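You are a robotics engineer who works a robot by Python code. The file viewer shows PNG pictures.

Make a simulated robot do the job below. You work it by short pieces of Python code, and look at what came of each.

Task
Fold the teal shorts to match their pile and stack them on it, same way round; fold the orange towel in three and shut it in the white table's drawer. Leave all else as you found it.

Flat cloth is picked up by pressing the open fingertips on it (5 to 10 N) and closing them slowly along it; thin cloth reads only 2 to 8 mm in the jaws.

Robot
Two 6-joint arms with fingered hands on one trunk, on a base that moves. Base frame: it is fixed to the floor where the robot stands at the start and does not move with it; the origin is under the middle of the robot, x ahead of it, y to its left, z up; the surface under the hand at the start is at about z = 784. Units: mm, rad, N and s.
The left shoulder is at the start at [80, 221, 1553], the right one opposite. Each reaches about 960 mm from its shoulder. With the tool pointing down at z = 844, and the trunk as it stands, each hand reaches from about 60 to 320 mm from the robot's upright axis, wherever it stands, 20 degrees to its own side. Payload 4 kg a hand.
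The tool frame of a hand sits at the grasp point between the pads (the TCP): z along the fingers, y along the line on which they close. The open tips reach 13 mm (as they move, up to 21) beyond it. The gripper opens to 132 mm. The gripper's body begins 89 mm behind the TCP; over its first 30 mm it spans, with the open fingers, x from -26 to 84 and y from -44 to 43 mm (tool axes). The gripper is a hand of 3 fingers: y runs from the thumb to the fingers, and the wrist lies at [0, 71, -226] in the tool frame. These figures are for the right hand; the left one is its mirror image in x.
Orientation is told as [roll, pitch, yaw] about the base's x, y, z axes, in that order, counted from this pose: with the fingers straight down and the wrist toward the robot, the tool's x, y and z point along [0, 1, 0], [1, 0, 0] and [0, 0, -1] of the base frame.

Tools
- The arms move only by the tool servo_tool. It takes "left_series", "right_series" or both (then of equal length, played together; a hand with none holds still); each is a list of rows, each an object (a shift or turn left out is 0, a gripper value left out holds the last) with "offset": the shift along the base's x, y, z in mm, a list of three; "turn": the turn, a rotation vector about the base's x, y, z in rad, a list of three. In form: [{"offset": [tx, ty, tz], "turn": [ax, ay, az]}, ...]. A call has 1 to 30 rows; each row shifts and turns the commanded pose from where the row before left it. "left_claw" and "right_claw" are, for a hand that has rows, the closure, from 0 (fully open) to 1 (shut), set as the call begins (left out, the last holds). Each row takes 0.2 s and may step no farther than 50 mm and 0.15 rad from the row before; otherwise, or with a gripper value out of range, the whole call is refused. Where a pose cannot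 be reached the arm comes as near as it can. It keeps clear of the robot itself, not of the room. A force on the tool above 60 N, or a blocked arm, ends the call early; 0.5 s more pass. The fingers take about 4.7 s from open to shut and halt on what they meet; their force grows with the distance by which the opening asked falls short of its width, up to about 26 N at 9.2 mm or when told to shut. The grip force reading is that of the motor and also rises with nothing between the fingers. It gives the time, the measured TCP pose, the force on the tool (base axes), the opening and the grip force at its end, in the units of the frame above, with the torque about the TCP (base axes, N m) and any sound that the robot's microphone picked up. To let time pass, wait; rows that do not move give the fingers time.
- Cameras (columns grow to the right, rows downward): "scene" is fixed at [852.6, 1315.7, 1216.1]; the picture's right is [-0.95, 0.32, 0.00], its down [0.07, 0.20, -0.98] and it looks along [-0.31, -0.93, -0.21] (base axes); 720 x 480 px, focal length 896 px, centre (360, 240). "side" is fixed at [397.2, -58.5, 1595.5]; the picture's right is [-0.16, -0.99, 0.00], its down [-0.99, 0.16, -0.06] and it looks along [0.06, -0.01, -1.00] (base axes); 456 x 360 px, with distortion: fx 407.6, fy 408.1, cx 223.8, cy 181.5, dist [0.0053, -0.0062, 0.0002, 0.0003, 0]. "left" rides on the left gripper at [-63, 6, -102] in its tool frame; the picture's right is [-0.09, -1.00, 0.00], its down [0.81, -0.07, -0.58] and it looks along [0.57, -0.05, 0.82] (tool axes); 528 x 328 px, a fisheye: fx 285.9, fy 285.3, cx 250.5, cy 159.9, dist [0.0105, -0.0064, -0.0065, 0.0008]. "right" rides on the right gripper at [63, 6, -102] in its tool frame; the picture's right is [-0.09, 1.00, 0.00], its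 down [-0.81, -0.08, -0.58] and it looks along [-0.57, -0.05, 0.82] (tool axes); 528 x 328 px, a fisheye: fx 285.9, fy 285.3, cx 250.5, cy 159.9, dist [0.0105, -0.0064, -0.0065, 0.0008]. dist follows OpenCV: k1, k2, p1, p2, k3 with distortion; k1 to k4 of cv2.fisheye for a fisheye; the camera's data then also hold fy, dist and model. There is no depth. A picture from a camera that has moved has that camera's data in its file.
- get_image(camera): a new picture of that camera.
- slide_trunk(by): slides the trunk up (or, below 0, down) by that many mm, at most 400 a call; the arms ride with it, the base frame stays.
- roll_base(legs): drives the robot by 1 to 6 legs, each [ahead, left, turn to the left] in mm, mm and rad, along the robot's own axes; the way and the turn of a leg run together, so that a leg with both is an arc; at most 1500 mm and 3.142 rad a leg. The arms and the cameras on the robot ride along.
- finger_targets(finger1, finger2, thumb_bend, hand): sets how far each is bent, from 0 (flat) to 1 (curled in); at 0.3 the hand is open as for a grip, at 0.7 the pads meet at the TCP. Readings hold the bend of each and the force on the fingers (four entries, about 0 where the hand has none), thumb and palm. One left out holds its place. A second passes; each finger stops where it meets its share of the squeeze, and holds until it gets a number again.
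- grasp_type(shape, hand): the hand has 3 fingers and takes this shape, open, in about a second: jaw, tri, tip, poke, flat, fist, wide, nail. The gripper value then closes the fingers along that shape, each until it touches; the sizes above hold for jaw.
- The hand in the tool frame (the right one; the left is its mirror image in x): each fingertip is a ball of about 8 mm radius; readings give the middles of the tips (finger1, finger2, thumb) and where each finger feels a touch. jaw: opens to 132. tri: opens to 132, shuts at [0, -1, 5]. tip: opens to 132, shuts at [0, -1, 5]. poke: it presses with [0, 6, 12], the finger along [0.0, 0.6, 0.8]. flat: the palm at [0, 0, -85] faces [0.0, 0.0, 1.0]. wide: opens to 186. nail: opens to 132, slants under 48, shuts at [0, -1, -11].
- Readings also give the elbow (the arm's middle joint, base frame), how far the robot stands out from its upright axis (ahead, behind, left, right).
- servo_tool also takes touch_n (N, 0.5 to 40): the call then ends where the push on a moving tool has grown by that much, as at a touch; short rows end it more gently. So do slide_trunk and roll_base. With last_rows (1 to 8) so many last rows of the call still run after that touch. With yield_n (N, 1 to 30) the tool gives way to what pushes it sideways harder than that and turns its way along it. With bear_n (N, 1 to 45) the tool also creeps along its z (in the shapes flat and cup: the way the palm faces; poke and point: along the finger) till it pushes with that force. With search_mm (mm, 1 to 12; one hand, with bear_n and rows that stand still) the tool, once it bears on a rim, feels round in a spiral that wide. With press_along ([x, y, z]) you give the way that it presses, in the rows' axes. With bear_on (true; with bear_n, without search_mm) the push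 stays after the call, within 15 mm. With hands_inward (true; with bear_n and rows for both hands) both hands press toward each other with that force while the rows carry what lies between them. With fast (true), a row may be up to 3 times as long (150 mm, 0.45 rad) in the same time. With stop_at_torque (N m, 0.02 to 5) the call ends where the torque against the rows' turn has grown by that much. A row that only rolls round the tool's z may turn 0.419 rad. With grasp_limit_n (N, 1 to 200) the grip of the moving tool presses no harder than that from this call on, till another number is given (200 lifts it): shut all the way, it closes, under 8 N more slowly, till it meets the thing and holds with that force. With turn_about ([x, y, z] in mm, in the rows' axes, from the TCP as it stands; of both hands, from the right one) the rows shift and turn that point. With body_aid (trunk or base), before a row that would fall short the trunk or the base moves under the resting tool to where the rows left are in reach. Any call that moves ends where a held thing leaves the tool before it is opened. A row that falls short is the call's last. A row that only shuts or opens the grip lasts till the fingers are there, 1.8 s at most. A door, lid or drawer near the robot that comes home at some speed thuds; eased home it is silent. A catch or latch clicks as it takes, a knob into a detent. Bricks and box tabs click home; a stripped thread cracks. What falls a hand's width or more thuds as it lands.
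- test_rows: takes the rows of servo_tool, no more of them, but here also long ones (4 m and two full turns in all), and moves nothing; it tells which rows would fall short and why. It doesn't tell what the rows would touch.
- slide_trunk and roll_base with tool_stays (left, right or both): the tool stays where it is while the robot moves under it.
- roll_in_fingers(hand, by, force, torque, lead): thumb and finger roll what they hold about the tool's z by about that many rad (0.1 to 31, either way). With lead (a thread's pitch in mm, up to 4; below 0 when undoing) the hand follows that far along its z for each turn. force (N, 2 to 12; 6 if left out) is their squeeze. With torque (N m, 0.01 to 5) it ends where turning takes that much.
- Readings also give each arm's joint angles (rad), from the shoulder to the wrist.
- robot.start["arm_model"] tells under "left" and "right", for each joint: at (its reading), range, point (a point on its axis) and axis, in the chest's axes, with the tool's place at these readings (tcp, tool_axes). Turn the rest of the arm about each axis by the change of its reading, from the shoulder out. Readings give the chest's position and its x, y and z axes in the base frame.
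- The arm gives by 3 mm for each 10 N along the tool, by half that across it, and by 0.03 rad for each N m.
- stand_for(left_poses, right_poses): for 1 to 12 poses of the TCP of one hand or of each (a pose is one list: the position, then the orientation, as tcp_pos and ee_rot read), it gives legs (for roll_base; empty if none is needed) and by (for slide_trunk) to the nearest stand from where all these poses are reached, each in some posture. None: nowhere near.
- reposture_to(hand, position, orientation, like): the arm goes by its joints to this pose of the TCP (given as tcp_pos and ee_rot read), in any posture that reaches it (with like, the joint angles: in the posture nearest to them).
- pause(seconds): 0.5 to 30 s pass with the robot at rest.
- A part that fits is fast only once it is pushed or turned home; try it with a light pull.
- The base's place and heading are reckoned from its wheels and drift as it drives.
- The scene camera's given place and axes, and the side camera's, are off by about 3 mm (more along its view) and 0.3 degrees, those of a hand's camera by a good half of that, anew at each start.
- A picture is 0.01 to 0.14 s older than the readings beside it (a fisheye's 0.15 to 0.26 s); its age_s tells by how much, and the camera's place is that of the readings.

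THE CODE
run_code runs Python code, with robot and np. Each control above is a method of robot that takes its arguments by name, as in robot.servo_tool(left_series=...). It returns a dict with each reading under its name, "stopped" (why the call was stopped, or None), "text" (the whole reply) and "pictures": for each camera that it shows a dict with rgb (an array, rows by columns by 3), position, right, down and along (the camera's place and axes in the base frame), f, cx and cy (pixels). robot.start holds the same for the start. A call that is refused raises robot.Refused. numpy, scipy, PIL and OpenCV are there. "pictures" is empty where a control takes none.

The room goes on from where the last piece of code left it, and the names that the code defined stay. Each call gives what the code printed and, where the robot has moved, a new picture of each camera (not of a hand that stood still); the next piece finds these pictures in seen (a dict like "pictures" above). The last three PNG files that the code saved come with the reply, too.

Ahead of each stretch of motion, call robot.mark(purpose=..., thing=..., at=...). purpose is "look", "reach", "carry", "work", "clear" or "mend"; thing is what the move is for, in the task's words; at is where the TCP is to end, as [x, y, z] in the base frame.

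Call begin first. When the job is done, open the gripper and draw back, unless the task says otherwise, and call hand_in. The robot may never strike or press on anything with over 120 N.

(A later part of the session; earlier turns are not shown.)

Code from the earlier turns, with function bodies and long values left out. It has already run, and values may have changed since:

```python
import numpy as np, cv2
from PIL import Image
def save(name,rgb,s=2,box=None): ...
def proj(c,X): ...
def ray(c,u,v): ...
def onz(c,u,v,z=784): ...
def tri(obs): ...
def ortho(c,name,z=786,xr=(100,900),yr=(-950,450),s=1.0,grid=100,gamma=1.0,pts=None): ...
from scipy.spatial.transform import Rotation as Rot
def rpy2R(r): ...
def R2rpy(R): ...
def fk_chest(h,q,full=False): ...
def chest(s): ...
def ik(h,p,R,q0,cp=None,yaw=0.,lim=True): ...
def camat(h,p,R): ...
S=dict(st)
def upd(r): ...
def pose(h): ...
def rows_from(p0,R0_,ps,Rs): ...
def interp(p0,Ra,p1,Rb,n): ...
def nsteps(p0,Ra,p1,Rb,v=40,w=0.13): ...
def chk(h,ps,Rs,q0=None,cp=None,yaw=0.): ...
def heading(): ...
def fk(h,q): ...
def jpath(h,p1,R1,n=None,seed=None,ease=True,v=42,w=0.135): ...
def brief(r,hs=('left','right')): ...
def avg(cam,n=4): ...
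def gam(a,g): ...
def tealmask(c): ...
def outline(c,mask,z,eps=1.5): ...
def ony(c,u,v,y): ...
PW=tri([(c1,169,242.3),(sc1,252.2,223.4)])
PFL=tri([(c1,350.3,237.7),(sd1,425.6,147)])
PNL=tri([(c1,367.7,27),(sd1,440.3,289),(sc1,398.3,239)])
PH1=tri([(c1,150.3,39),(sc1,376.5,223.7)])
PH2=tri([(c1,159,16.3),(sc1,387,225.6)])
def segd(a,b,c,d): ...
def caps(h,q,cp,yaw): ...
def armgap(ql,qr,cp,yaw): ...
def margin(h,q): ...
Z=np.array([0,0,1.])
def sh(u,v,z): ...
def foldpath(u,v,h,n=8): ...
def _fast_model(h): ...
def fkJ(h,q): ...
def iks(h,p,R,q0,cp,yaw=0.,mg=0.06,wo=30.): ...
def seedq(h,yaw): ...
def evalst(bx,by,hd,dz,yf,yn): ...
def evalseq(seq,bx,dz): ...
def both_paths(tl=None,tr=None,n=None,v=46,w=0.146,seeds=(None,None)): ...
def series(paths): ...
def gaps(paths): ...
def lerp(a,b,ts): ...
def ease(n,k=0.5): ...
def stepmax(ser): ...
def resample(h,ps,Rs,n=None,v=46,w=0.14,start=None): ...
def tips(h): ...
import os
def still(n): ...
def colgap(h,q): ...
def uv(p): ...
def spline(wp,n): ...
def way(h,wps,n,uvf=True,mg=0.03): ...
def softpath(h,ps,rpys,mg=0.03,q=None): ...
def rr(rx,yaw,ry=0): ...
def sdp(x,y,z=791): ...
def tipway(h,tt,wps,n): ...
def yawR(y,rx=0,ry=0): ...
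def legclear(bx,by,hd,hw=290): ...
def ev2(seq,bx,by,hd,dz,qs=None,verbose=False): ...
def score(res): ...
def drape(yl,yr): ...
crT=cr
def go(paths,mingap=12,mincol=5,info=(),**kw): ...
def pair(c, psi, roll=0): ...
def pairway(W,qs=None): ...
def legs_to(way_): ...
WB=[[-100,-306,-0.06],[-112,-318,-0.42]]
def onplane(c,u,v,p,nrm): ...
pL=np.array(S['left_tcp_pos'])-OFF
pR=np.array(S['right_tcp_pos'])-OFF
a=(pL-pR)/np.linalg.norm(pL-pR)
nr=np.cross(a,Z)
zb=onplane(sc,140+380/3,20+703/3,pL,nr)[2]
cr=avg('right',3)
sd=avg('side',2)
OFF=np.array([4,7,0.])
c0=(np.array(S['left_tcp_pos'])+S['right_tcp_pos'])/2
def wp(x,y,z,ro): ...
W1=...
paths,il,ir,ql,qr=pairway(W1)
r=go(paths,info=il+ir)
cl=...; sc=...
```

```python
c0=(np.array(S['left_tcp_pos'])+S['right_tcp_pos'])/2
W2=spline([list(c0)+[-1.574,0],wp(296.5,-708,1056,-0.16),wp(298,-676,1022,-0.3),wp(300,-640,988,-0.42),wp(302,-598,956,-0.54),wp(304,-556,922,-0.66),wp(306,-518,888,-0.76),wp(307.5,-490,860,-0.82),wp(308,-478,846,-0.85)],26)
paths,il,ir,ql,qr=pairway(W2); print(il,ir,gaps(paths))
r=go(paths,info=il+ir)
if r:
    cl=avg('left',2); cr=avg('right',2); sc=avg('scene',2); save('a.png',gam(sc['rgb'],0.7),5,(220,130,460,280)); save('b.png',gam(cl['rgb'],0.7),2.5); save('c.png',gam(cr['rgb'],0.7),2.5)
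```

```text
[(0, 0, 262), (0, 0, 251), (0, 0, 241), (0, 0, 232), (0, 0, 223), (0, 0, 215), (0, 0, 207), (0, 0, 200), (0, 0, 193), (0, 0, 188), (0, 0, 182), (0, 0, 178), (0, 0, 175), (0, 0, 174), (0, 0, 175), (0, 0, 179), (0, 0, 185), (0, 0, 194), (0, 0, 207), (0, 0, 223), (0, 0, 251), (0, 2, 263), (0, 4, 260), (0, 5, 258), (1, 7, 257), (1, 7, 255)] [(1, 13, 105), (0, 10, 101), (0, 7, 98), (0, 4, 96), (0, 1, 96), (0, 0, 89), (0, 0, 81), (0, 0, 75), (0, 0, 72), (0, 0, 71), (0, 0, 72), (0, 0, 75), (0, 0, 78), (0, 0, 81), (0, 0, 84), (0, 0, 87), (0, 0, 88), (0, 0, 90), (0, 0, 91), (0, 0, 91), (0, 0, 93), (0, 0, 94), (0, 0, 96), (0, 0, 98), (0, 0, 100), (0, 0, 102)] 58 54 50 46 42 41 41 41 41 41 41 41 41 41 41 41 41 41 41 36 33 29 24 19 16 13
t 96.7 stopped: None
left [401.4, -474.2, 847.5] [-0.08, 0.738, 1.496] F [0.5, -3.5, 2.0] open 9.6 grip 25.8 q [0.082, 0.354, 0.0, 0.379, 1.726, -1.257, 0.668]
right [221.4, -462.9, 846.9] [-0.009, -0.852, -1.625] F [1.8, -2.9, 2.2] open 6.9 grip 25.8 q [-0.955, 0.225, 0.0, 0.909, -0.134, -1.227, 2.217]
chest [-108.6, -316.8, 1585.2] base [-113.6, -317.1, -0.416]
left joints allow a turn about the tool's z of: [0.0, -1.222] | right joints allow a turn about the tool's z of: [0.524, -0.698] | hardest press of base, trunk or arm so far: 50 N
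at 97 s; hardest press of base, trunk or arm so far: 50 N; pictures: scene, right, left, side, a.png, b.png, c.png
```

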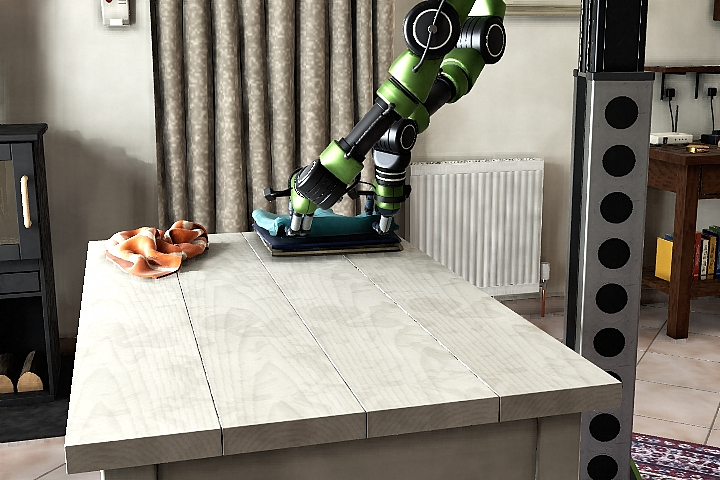

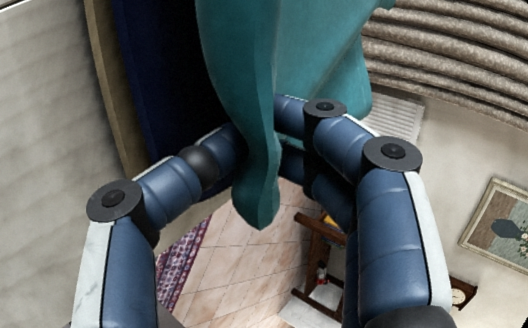

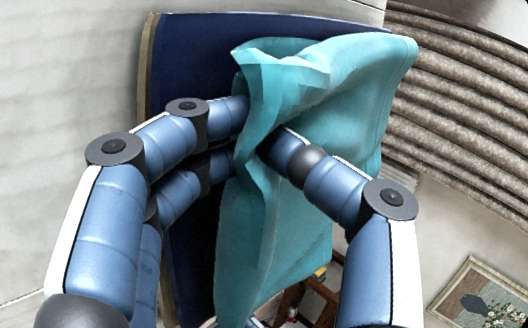

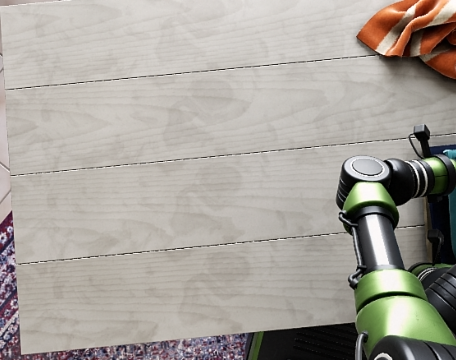

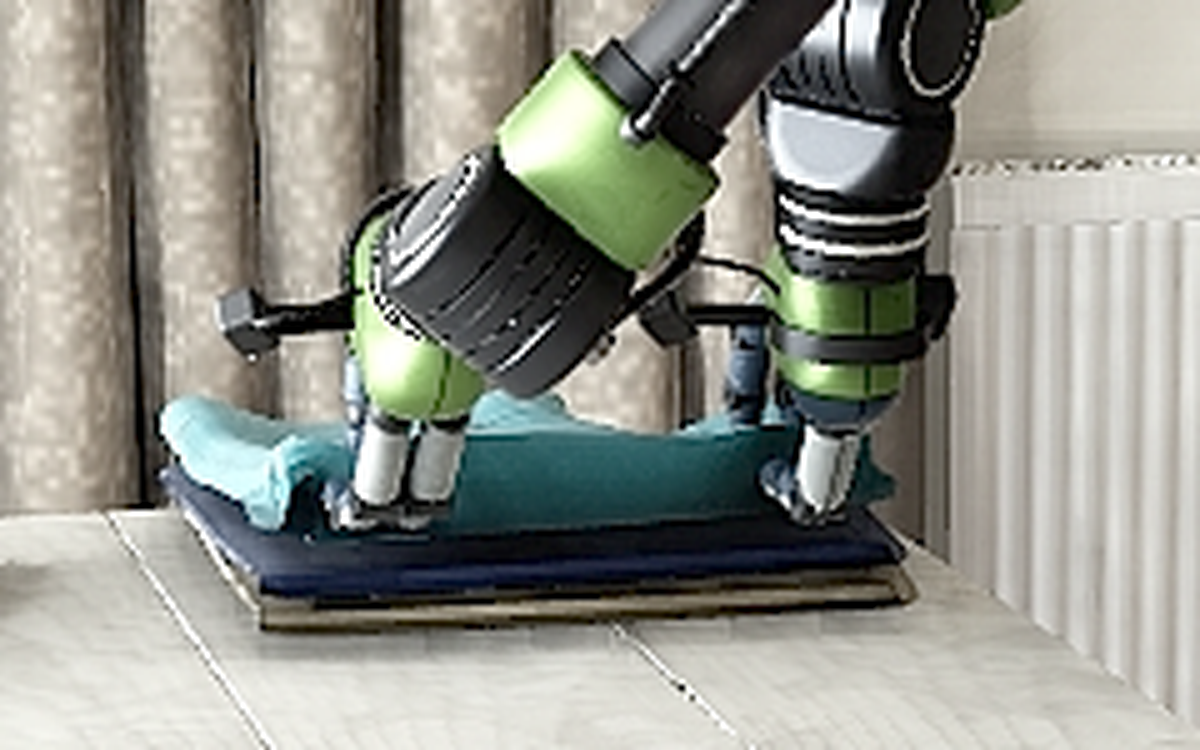

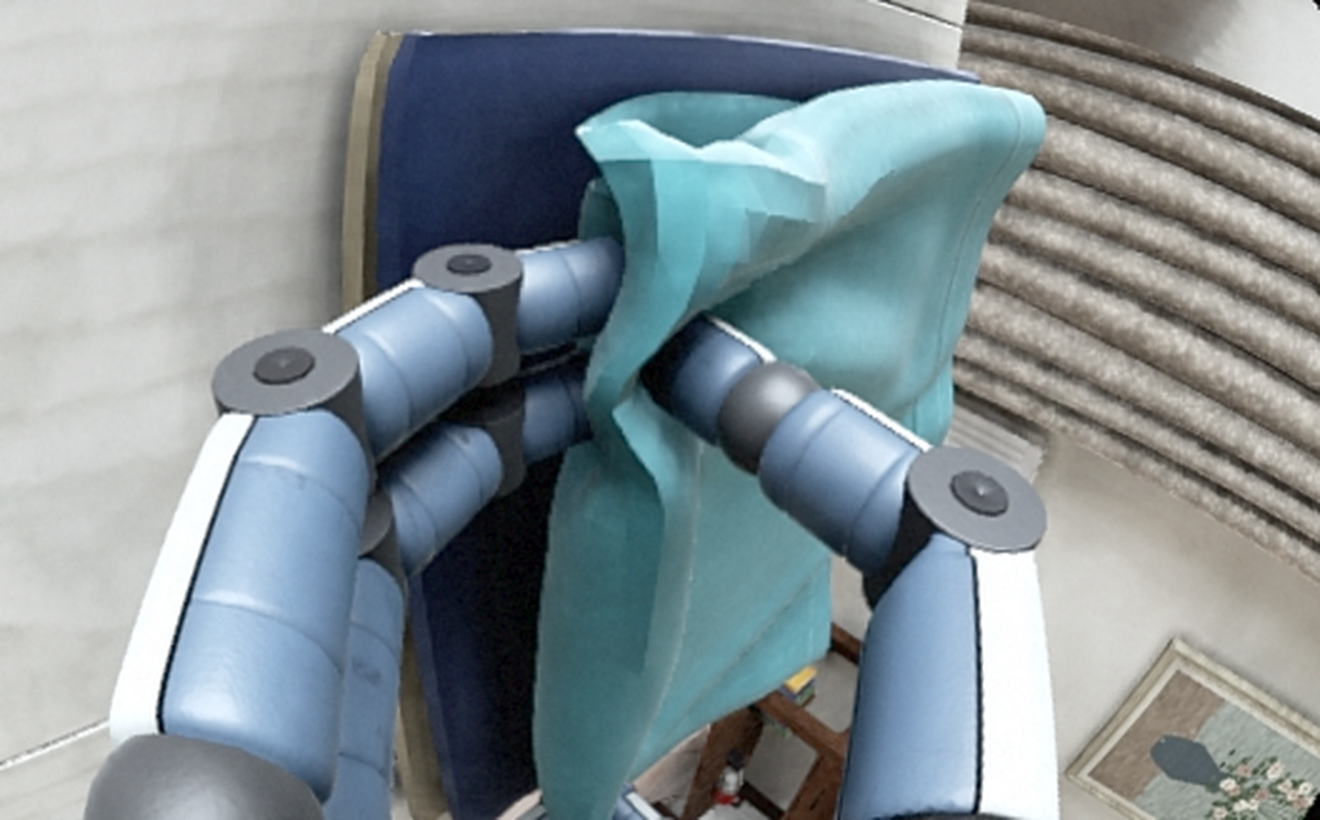

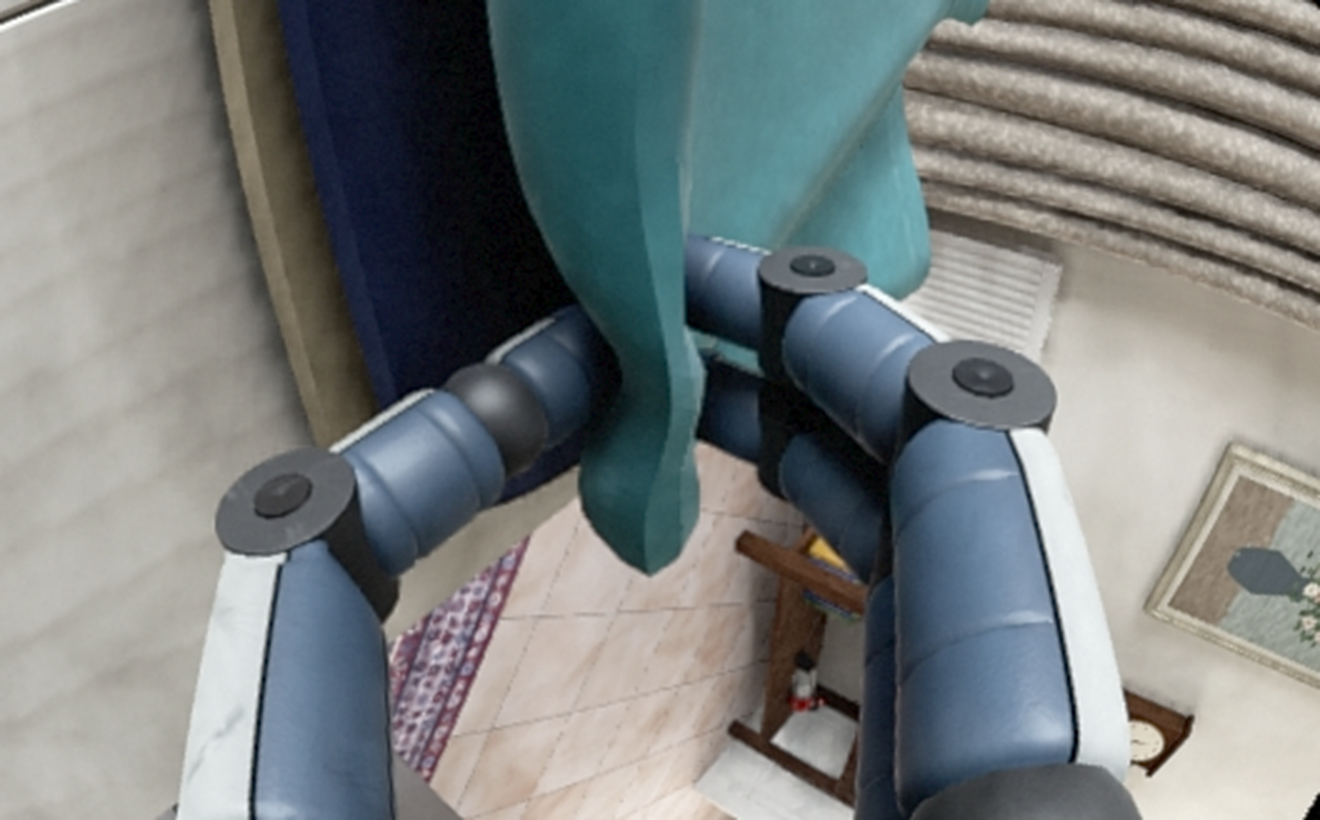

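```python
def sh_(c):
    d=dict(c); d['position']=c['position']-OFF; return d
L_=sh_(cl); R_=sh_(cr)
print('navy FL',onz(L_,403/2.5,37/2.5,812),PFL,'navy W',onz(L_,977/2.5,75/2.5,805),PW)
print('teal waist far',tri([(L_,1035/2.5,100/2.5),(sc,220+172/5,130+405/5)]))
print('teal waist outer',tri([(R_,985/2.5,12/2.5),(sc,220+562/5,130+403/5)]))
print('teal hem outer',tri([(R_,925/2.5,275/2.5),(sc,220+893/5,130+487/5)]))
print('crest end',tri([(L_,578/2.5,130/2.5),(sc,220+300/5,130+470/5)]))
sd=avg('side',2); save('a.png',gam(sd['rgb'],0.6),8,(380,110,456,310))
print(tips('left')-OFF,tips('right')-OFF)
```

```text
navy FL [ 448.53 -462.24  812.  ] [ 446.49 -461.46  813.82] navy W [ 434.98 -728.92  805.  ] [ 433.6  -729.64  805.09]
teal waist far [ 431.7  -709.59  837.93]
teal waist outer [ 242.9  -712.3   832.55]
teal hem outer [  -50.82 -1012.27   715.09]
crest end [ 432.92 -466.62  851.33]
[[ 410.35 -479.44  842.61]
 [ 385.91 -481.44  841.83]
 [ 396.55 -490.88  855.1 ]] [[ 228.12 -483.64  852.81]
 [ 204.03 -482.66  853.05]
 [ 217.65 -466.77  839.82]]
at 97 s; hardest press of base, trunk or arm so far: 50 N; pictures: a.png
```

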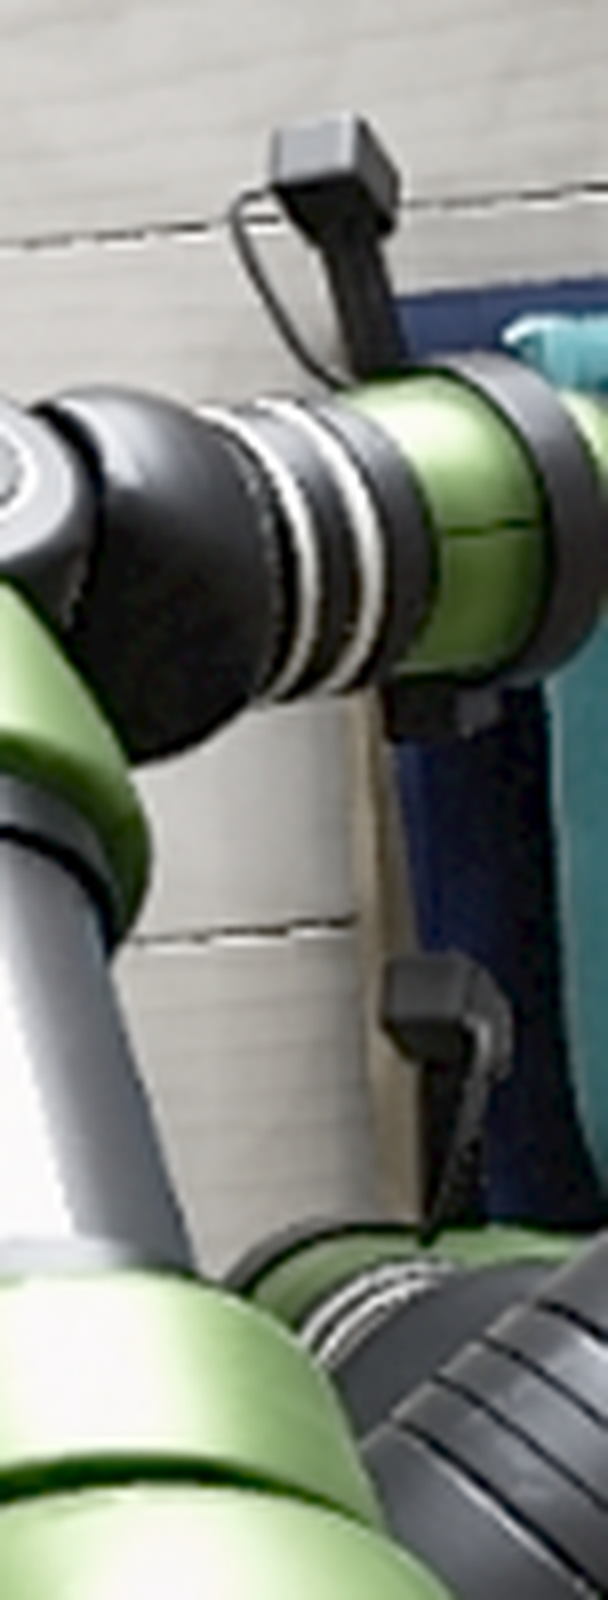

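```python
def wayx(h,wps,n,hold=0):
    (ps,Rs),info,q=way(h,wps,n,uvf=False); p,R=pose(h)
    return ([p]*hold+ps,[R]*hold+Rs),info,q
pL=np.array(S['left_tcp_pos']); pR=np.array(S['right_tcp_pos']); eL=S['left_ee_rot']; eR=S['right_ee_rot']
pl,il,ql=wayx('left',[list(pL+[0,16,3])+eL,list(pL+[0,36,9])+eL,list(pL+[0,52,32])+rr(-0.6,1.47),list(pL+[0,56,85])+rr(-0.35,1.47)],10,hold=5)
pr,ir,qr=wayx('right',[list(pR+[0,16,2])+eR,list(pR+[0,36,8])+eR,list(pR+[0,52,32])+rr(-0.65,-1.63),list(pR+[0,56,85])+rr(-0.35,-1.63)],10,hold=5)
robot.mark(purpose='clear',thing='teal shorts',at=list(map(float,pl[0][-1])))
r=go({'left':pl,'right':pr},info=il+ir,mingap=8,left_claw=0.7,right_claw=0.7)
if r:
    cl=avg('left',3); cr=avg('right',3); sc=avg('scene',3); save('a.png',gam(sc['rgb'],0.7),6,(230,180,430,280)); save('b.png',gam(cl['rgb'],0.7),2.5); save('c.png',gam(cr['rgb'],0.7),2.5)
```

```text
NOT RUN
{'left_series': (25, np.float64(0.115)), 'right_series': (25, np.float64(0.133))}
10 10 10 10 10 8 5 2 -1 -5 -2 11 25 41 40
91
every row is in reach
left fingertips at the last pose, as now bent (base frame): [[414.0, -419.0, 927.0], [390.0, -417.0, 925.0], [401.0, -432.0, 934.0]]
right fingertips at the last pose, as now bent (base frame): [[232.0, -424.0, 930.0], [209.0, -422.0, 930.0], [222.0, -403.0, 927.0]]
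at 97 s; hardest press of base, trunk or arm so far: 50 N; pictures: scene, side
```

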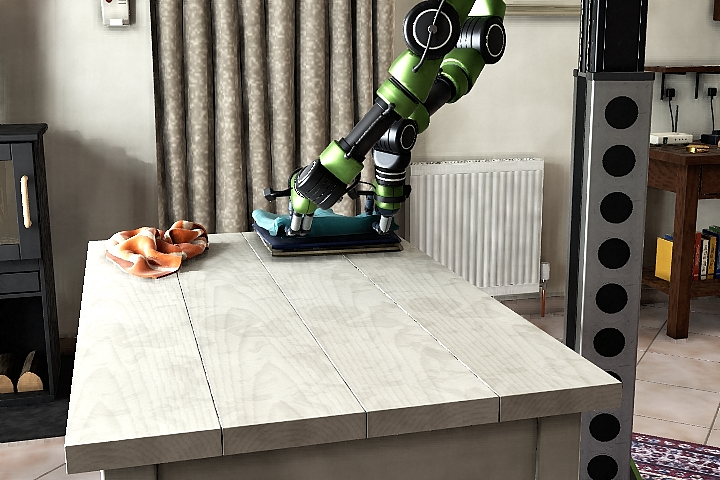

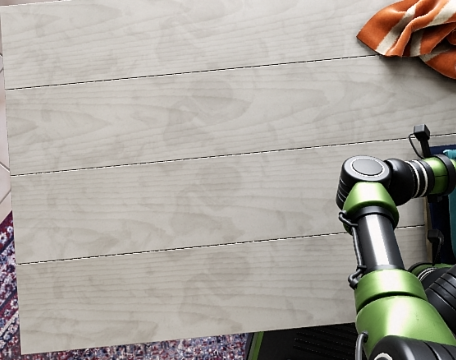

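```python
pr,ir,qr=wayx('right',[list(pR+[-2,16,2])+rr(-0.76,-1.63),list(pR+[-5,36,8])+rr(-0.64,-1.63),list(pR+[-8,52,32])+rr(-0.5,-1.63),list(pR+[-10,56,85])+rr(-0.3,-1.63)],10,hold=5)
r=go({'left':pl,'right':pr},info=il+ir,mingap=8,left_claw=0.7,right_claw=0.7)
if r:
    cl=avg('left',3); cr=avg('right',3); sc=avg('scene',3); save('a.png',gam(sc['rgb'],0.7),6,(230,180,430,280)); save('b.png',gam(cl['rgb'],0.7),2.5); save('c.png',gam(cr['rgb'],0.7),2.5)
```

```text
t 101.9 stopped: None
left [402.6, -418.3, 931.2] [-0.037, 0.349, 1.468] F [0.9, -2.0, 0.4] open 40.2 grip 0.0 q [0.079, 0.021, 0.0, 1.391, 1.072, -1.257, 1.524]
right [211.7, -408.8, 930.5] [0.016, -0.3, -1.632] F [-0.8, -0.8, 0.9] open 39.0 grip 0.0 q [-0.82, -0.042, 0.0, 1.602, 0.356, -1.375, 1.986]
chest [-109.1, -317.0, 1585.2] base [-113.6, -317.1, -0.416]
left joints allow a turn about the tool's z of: [4.887, -1.047] | right joints allow a turn about the tool's z of: [0.873, -1.047] | hardest press of base, trunk or arm so far: 50 N
at 102 s; hardest press of base, trunk or arm so far: 50 N; pictures: scene, right, left, side, a.png, b.png, c.png
```

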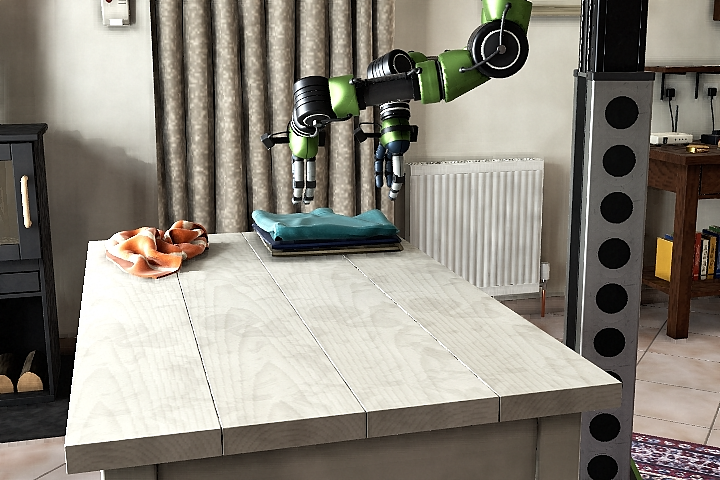

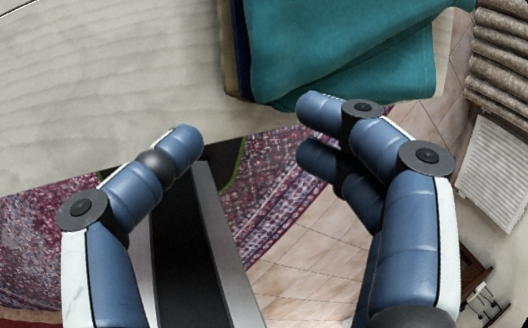

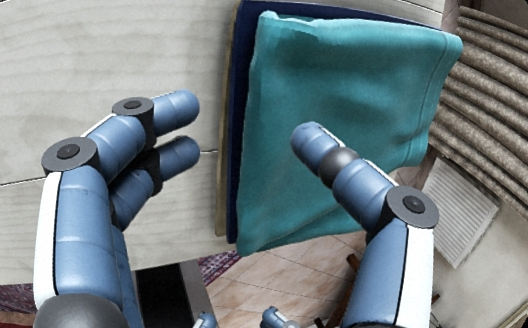

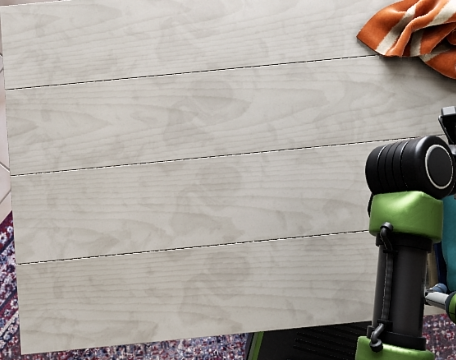

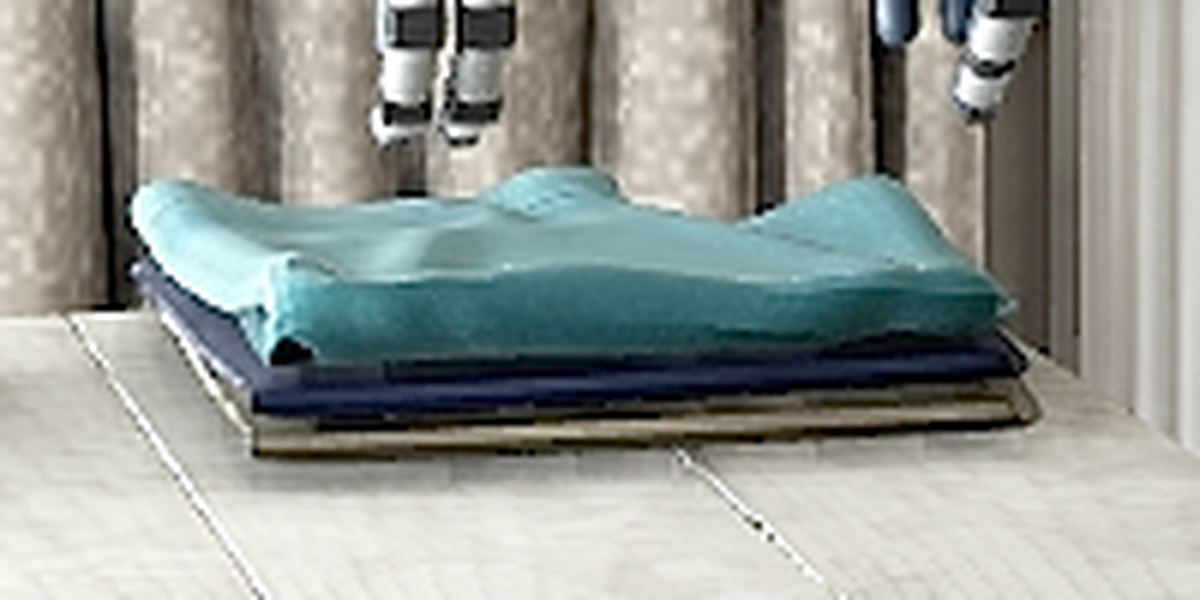

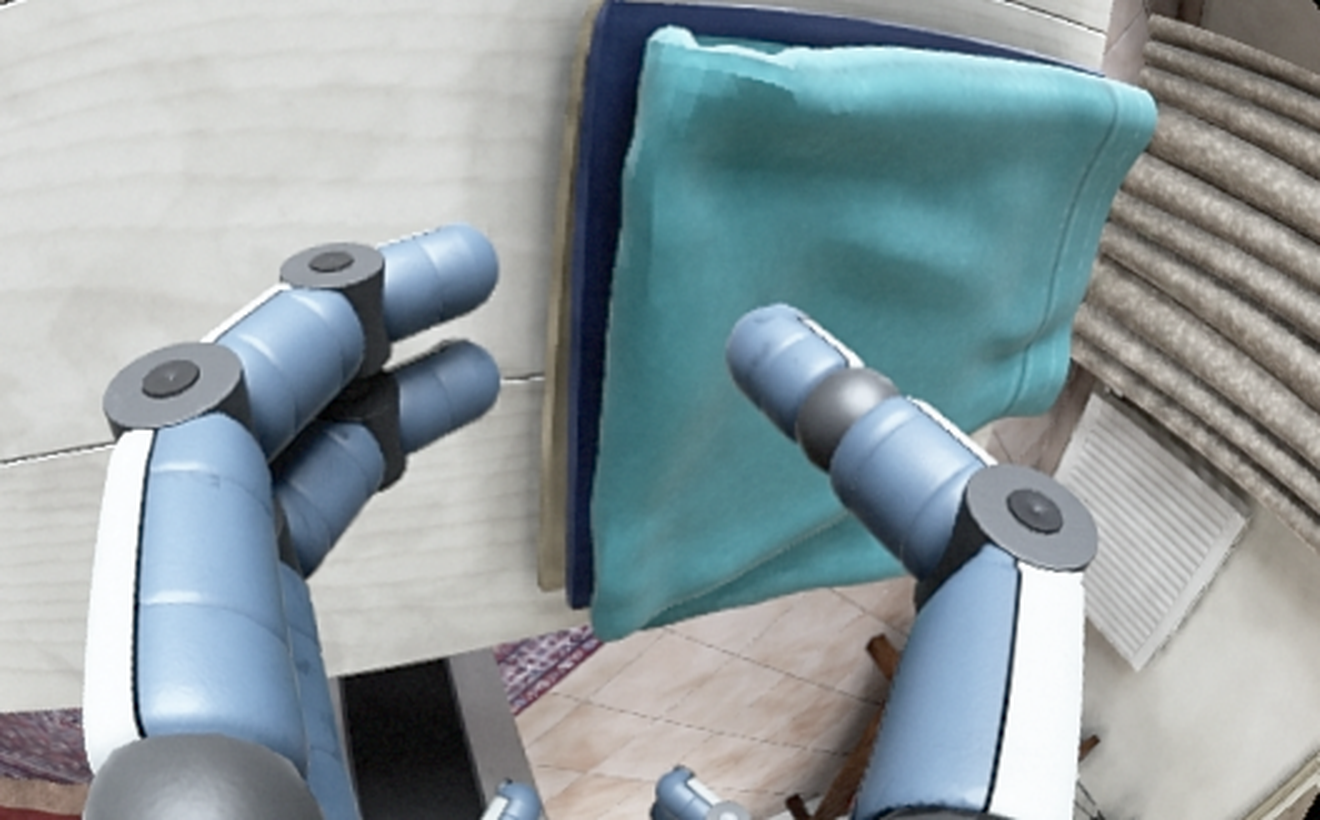

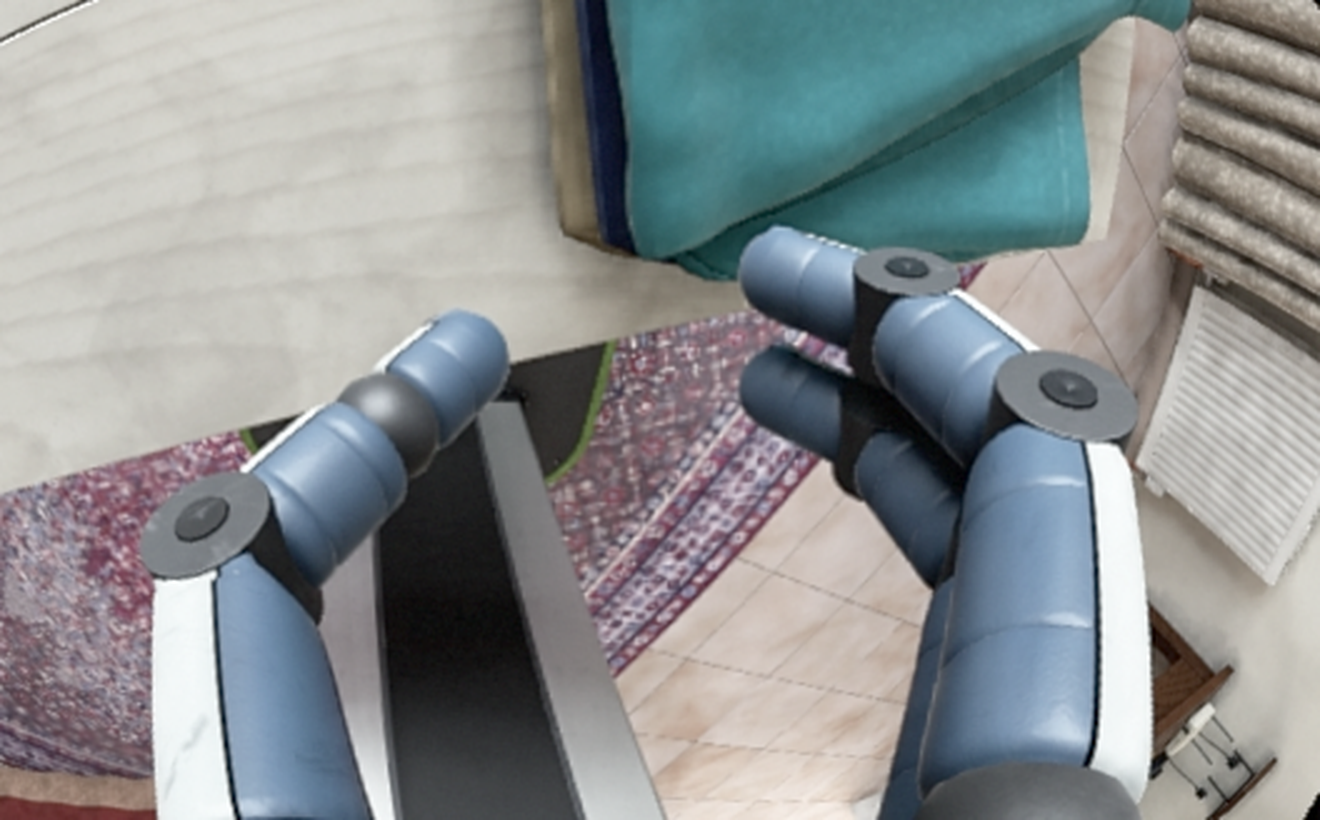

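```python
navy=[PFL,PW,PNL,PH1,PH2,[244.5,-713.5]]
a=ortho(sh_(cl),'a.png',z=832,xr=(80,500),yr=(-780,-400),s=1.8,grid=50,gamma=0.7,pts=navy)
b=ortho(sh_(cr),'b.png',z=826,xr=(80,500),yr=(-780,-400),s=1.8,grid=50,gamma=0.7,pts=navy)
Image.fromarray(np.hstack([a,b])).save('a.png'); os.remove('b.png')
save('b.png',gam(crT['rgb'],0.8),4,(180,0,470,200)); save('c.png',gam(sc['rgb'],0.9),10,(95,210,220,285))
```

```text
at 102 s; hardest press of base, trunk or arm so far: 50 N; pictures: a.png, b.png, c.png
```

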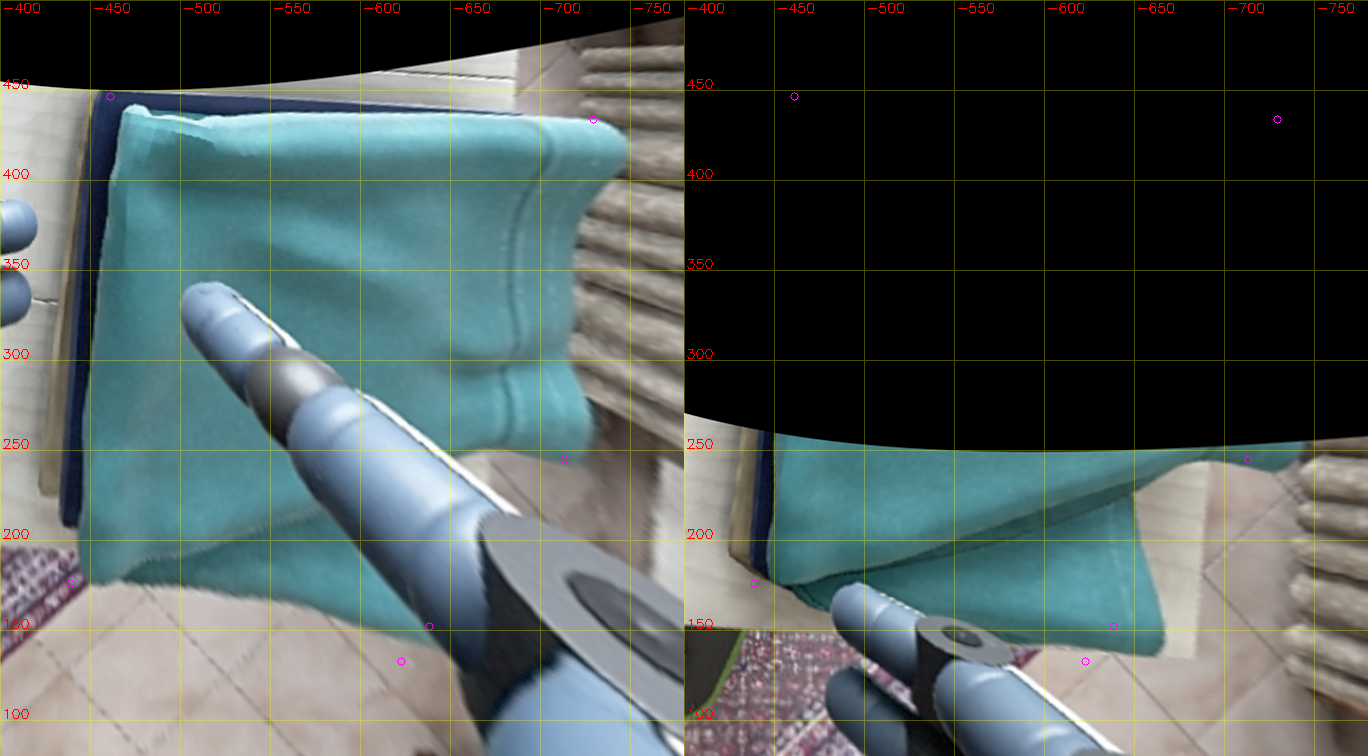

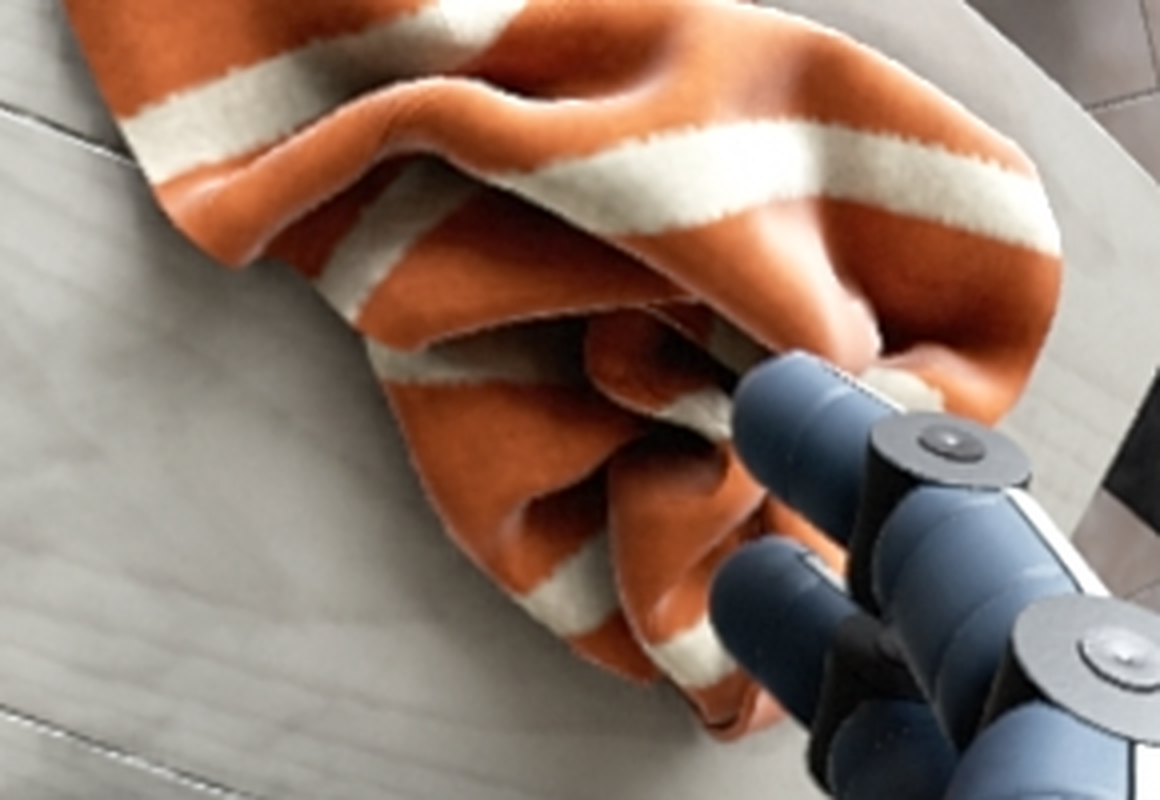

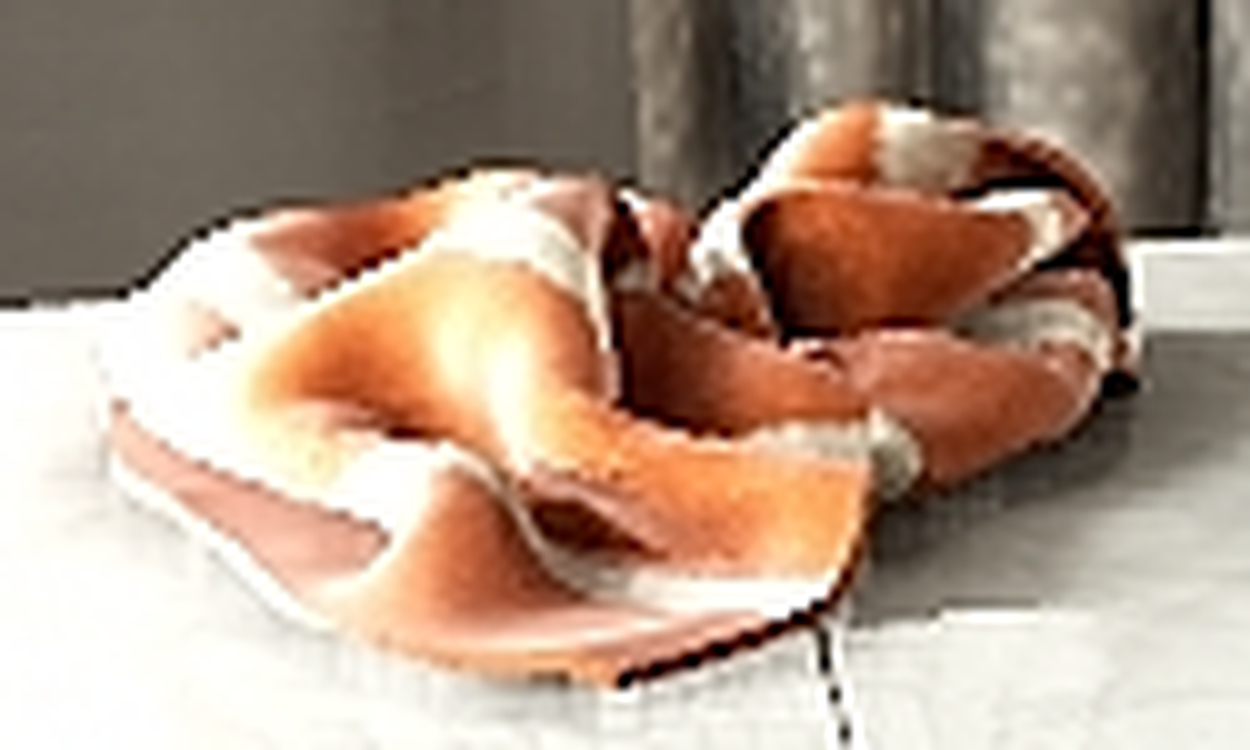

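```python
sd=avg('side',4); ortho(sd,'a.png',z=788,xr=(600,780),yr=(-540,-340),s=5,grid=20,gamma=0.8)
print(tri([(sd,356.5,36.5),(sc,157,278)]))
for bx,dz in [(20,-150),(20,-190),(20,-220),(40,-180),(40,-200),(0,-220)]:
    for yaw in (1.57,1.8,2.0):
        q,e,o,_=iks('right',[692,-420,800],yawR(yaw),seedq('right',yaw),np.array([bx+4,-200,1557+dz]),-0.06); print(bx,dz,yaw,q,round(e),round(o))
B=np.array(S['robot x, y, heading']); tgt=np.array([30,-193,-0.06])
print([round(legclear(*(B+(tgt-B)*t-[4,7,0]),hw=260)) for t in np.linspace(0,1,10)])
```

```text
[ 692.58 -380.31  779.79]
20 -150 1.57 [-0.18  0.83  0.    0.39 -0.71 -1.38 -1.25] 0 0
20 -150 1.8 [-0.18  0.7   0.    0.64 -0.72 -1.33 -1.5 ] 0 0
20 -150 2.0 [-0.18  0.62  0.    0.77 -0.7  -1.24 -1.7 ] 0 0
20 -190 1.57 [-0.18  0.72  0.    0.72 -0.69 -1.55 -1.39] 0 0
20 -190 1.8 [-0.18  0.64  0.    0.86 -0.7  -1.45 -1.61] 0 0
20 -190 2.0 [-0.18  0.59  0.    0.95 -0.68 -1.35 -1.79] 0 0
20 -220 1.57 [-0.18  0.69  0.    0.86 -0.69 -1.64 -1.46] 0 0
20 -220 1.8 [-0.18  0.63  0.    0.97 -0.69 -1.53 -1.67] 0 0
20 -220 2.0 [-0.18  0.58  0.    1.06 -0.67 -1.43 -1.85] 0 0
40 -180 1.57 [-0.19  0.64  0.    0.84 -0.69 -1.58 -1.41] 0 0
40 -180 1.8 [-0.19  0.57  0.    0.96 -0.7  -1.47 -1.62] 0 0
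40 -180 2.0 [-0.18  0.52  0.    1.04 -0.68 -1.37 -1.8 ] 0 0
40 -200 1.57 [-0.19  0.62  0.    0.92 -0.69 -1.64 -1.46] 0 0
40 -200 1.8 [-0.19  0.56  0.    1.03 -0.69 -1.52 -1.66] 0 0
40 -200 2.0 [-0.18  0.51  0.    1.11 -0.67 -1.42 -1.84] 0 0
0 -220 1.57 [-0.18  0.79  0.    0.67 -0.69 -1.57 -1.41] 0 0
0 -220 1.8 [-0.18  0.71  0.    0.83 -0.7  -1.48 -1.63] 0 0
0 -220 2.0 [-0.18  0.65  0.    0.93 -0.67 -1.38 -1.82] 0 0
[76, 59, 40, 19, 41, 58, 87, 115, 141, 165]
at 102 s; hardest press of base, trunk or arm so far: 50 N; pictures: a.png
```

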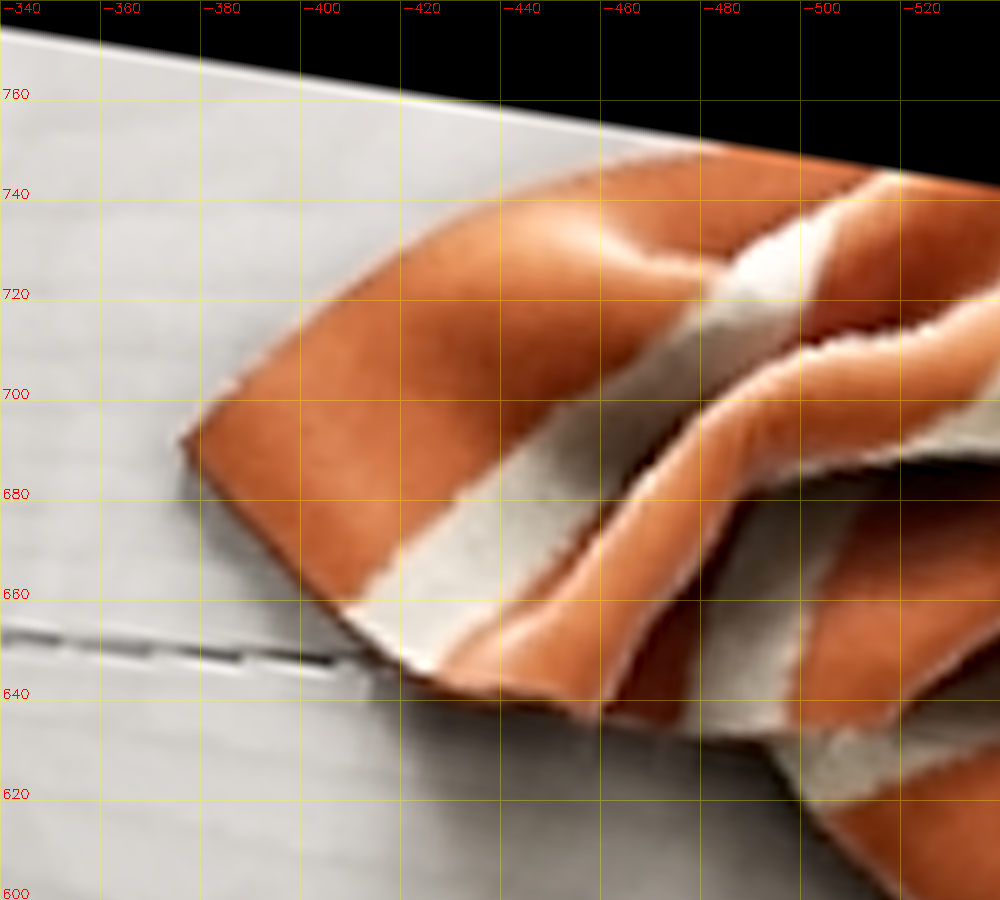

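```python
robot.mark(purpose='reach',thing='orange towel, its free corner',at=[696,-414,801])
r=upd(robot.roll_base(legs=legs_to([[-80,-250,-0.27],[30,-193,-0.06]]))); brief(r)
GA=np.array([691,-422,0.])
n=30; ts=np.arange(1,n+1)/n; te=ease(n)
rv=Rot.from_matrix(pose('right')[1]@yawR(-1.27).T).as_rotvec()
pr,ir,qr=softpath('right',lerp(S['right_tcp_pos'],GA+OFF+Z*1020,te),lerp(S['right_ee_rot'],[0,0,1.6],ts))
pl,il,ql=softpath('left',lerp(S['left_tcp_pos'],[450,70,1075],te),lerp(S['left_ee_rot'],[0,0,-1.5],ts))
print(ir,il,qr,ql,sep='\n')
pr=resample('right',*pr); pl=resample('left',*pl); n=max(len(pr[0]),len(pl[0])); print(n)
pr=resample('right',*pr,n=n); pl=resample('left',*pl,n=n)
print(gaps({'left':pl,'right':pr}),stepmax(series({'left':pl,'right':pr})))
```

```text
t 104.7 stopped: None
left [544.2, -107.5, 932.2] [-0.038, 0.349, 1.831] F [1.7, -1.3, 0.2] open 40.2 grip 0.2 q [0.079, 0.019, 0.0, 1.393, 1.072, -1.258, 1.524]
right [361.8, -167.0, 931.3] [0.017, -0.3, -1.265] F [0.2, 0.0, 0.8] open 39.0 grip 0.0 q [-0.824, -0.045, 0.0, 1.606, 0.354, -1.375, 1.99]
chest [29.6, -196.5, 1585.2] base [27.4, -195.2, -0.054]
hardest press of base, trunk or arm so far: 50 N
[(0, 0, 90), (0, 0, 90), (0, 0, 89), (0, 0, 88), (0, 0, 87), (0, 0, 89), (0, 0, 92), (0, 0, 97), (0, 0, 105), (0, 0, 115), (0, 3, 116), (0, 7, 118), (0, 9, 121), (1, 12, 126), (1, 13, 134), (1, 14, 144), (1, 15, 157), (1, 14, 173), (1, 13, 191), (1, 11, 213), (1, 8, 239), (0, 3, 270), (0, 0, 290), (0, 0, 299), (0, 0, 306), (0, 0, 312), (0, 0, 316), (0, 0, 318), (0, 0, 319), (0, 0, 317)]
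[(0, 0, 140), (0, 0, 154), (0, 0, 167), (0, 0, 180), (0, 0, 191), (0, 0, 200), (0, 0, 208), (0, 3, 202), (1, 10, 182), (1, 16, 162), (1, 21, 142), (1, 26, 123), (1, 30, 104), (1, 34, 88), (1, 36, 74), (2, 38, 64), (2, 38, 56), (1, 38, 51), (1, 37, 48), (1, 36, 47), (1, 34, 48), (1, 31, 49), (1, 27, 52), (1, 24, 55), (1, 20, 58), (1, 16, 63), (1, 12, 67), (0, 7, 73), (0, 3, 79), (0, 0, 80)]
[-0.18  0.69  0.    0.78 -0.69 -1.56 -1.43]
[-0.01 -0.08  0.    2.04 -0.76 -1.95 -1.74]
27
54 56 58 60 62 63 61 63 73 73 78 87 101 119 141 166 193 221 234 234 223 220 218 218 219 225 233 {'left_series': (14, np.float64(0.138)), 'right_series': (21, np.float64(0.111))}
at 105 s; hardest press of base, trunk or arm so far: 50 N; pictures: scene, right, left, side
```

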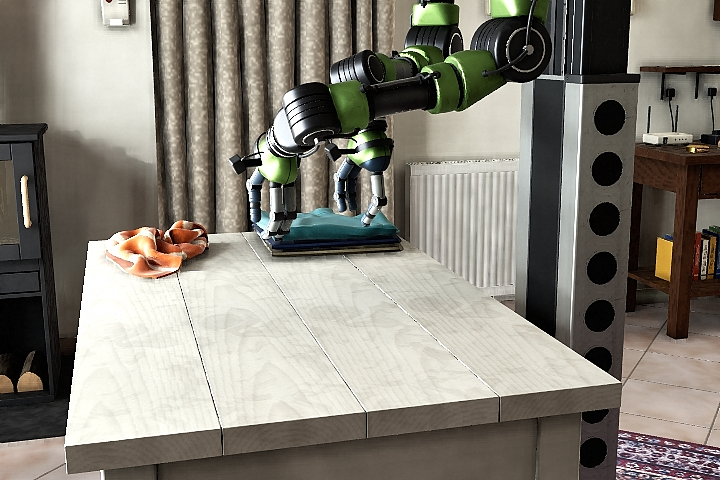

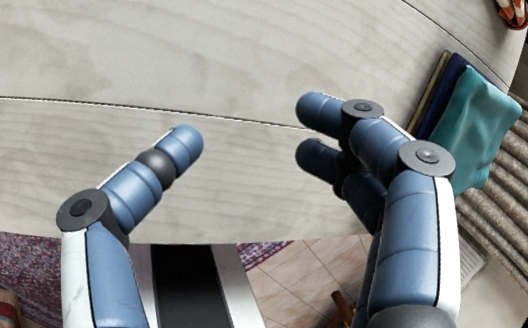

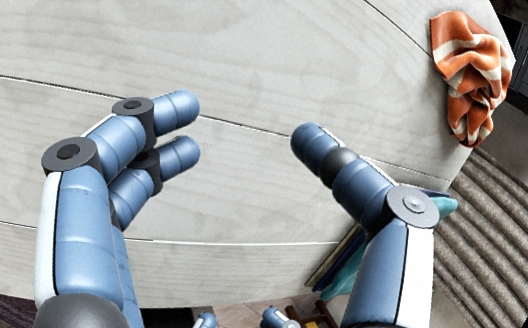

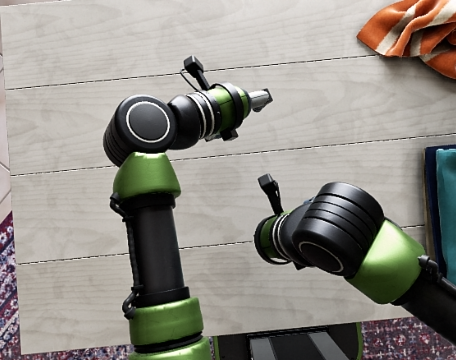

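```python
r=go({'left':pl,'right':pr},info=il+ir,left_claw=0.4)
if r and r['right_tcp_pos'][2]>1010:
    r=upd(robot.slide_trunk(by=-175)); brief(r)
    cr=avg('right',3); ortho(cr,'a.png',z=788,xr=(600,780),yr=(-540,-340),s=5,grid=20,gamma=0.8,pts=tips('right'))
```

```text
t 111.3 stopped: None
left [452.1, 68.9, 1073.4] [0.002, 0.0, -1.497] F [0.7, 0.4, 0.4] open 78.6 grip 0.1 q [-0.012, -0.098, 0.0, 2.049, -0.754, -1.944, -1.717]
right [697.0, -414.1, 1019.0] [-0.002, 0.003, 1.6] F [0.3, -0.6, -0.2] open 39.0 grip 0.0 q [-0.185, 0.668, 0.0, 0.813, -0.698, -1.564, -1.435]
chest [33.5, -195.1, 1585.2] base [27.5, -195.2, -0.054]
left joints allow a turn about the tool's z of: [1.396, 0.0] | right joints allow a turn about the tool's z of: [0.524, -1.396] | hardest press of base, trunk or arm so far: 50 N
t 114.2 stopped: None
left [451.5, 69.0, 898.5] [0.002, 0.0, -1.497] F [0.2, 0.1, 0.3] open 78.6 grip 0.0 q [-0.012, -0.098, 0.0, 2.049, -0.754, -1.944, -1.717]
right [696.7, -413.9, 844.3] [-0.002, 0.003, 1.6] F [-0.1, 0.1, -0.1] open 39.0 grip 0.0 q [-0.185, 0.668, 0.0, 0.812, -0.698, -1.562, -1.435]
chest [32.9, -195.1, 1410.6] base [27.5, -195.2, -0.054]
hardest press of base, trunk or arm so far: 50 N
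at 114 s; hardest press of base, trunk or arm so far: 50 N; pictures: scene, right, left, side, a.png
```

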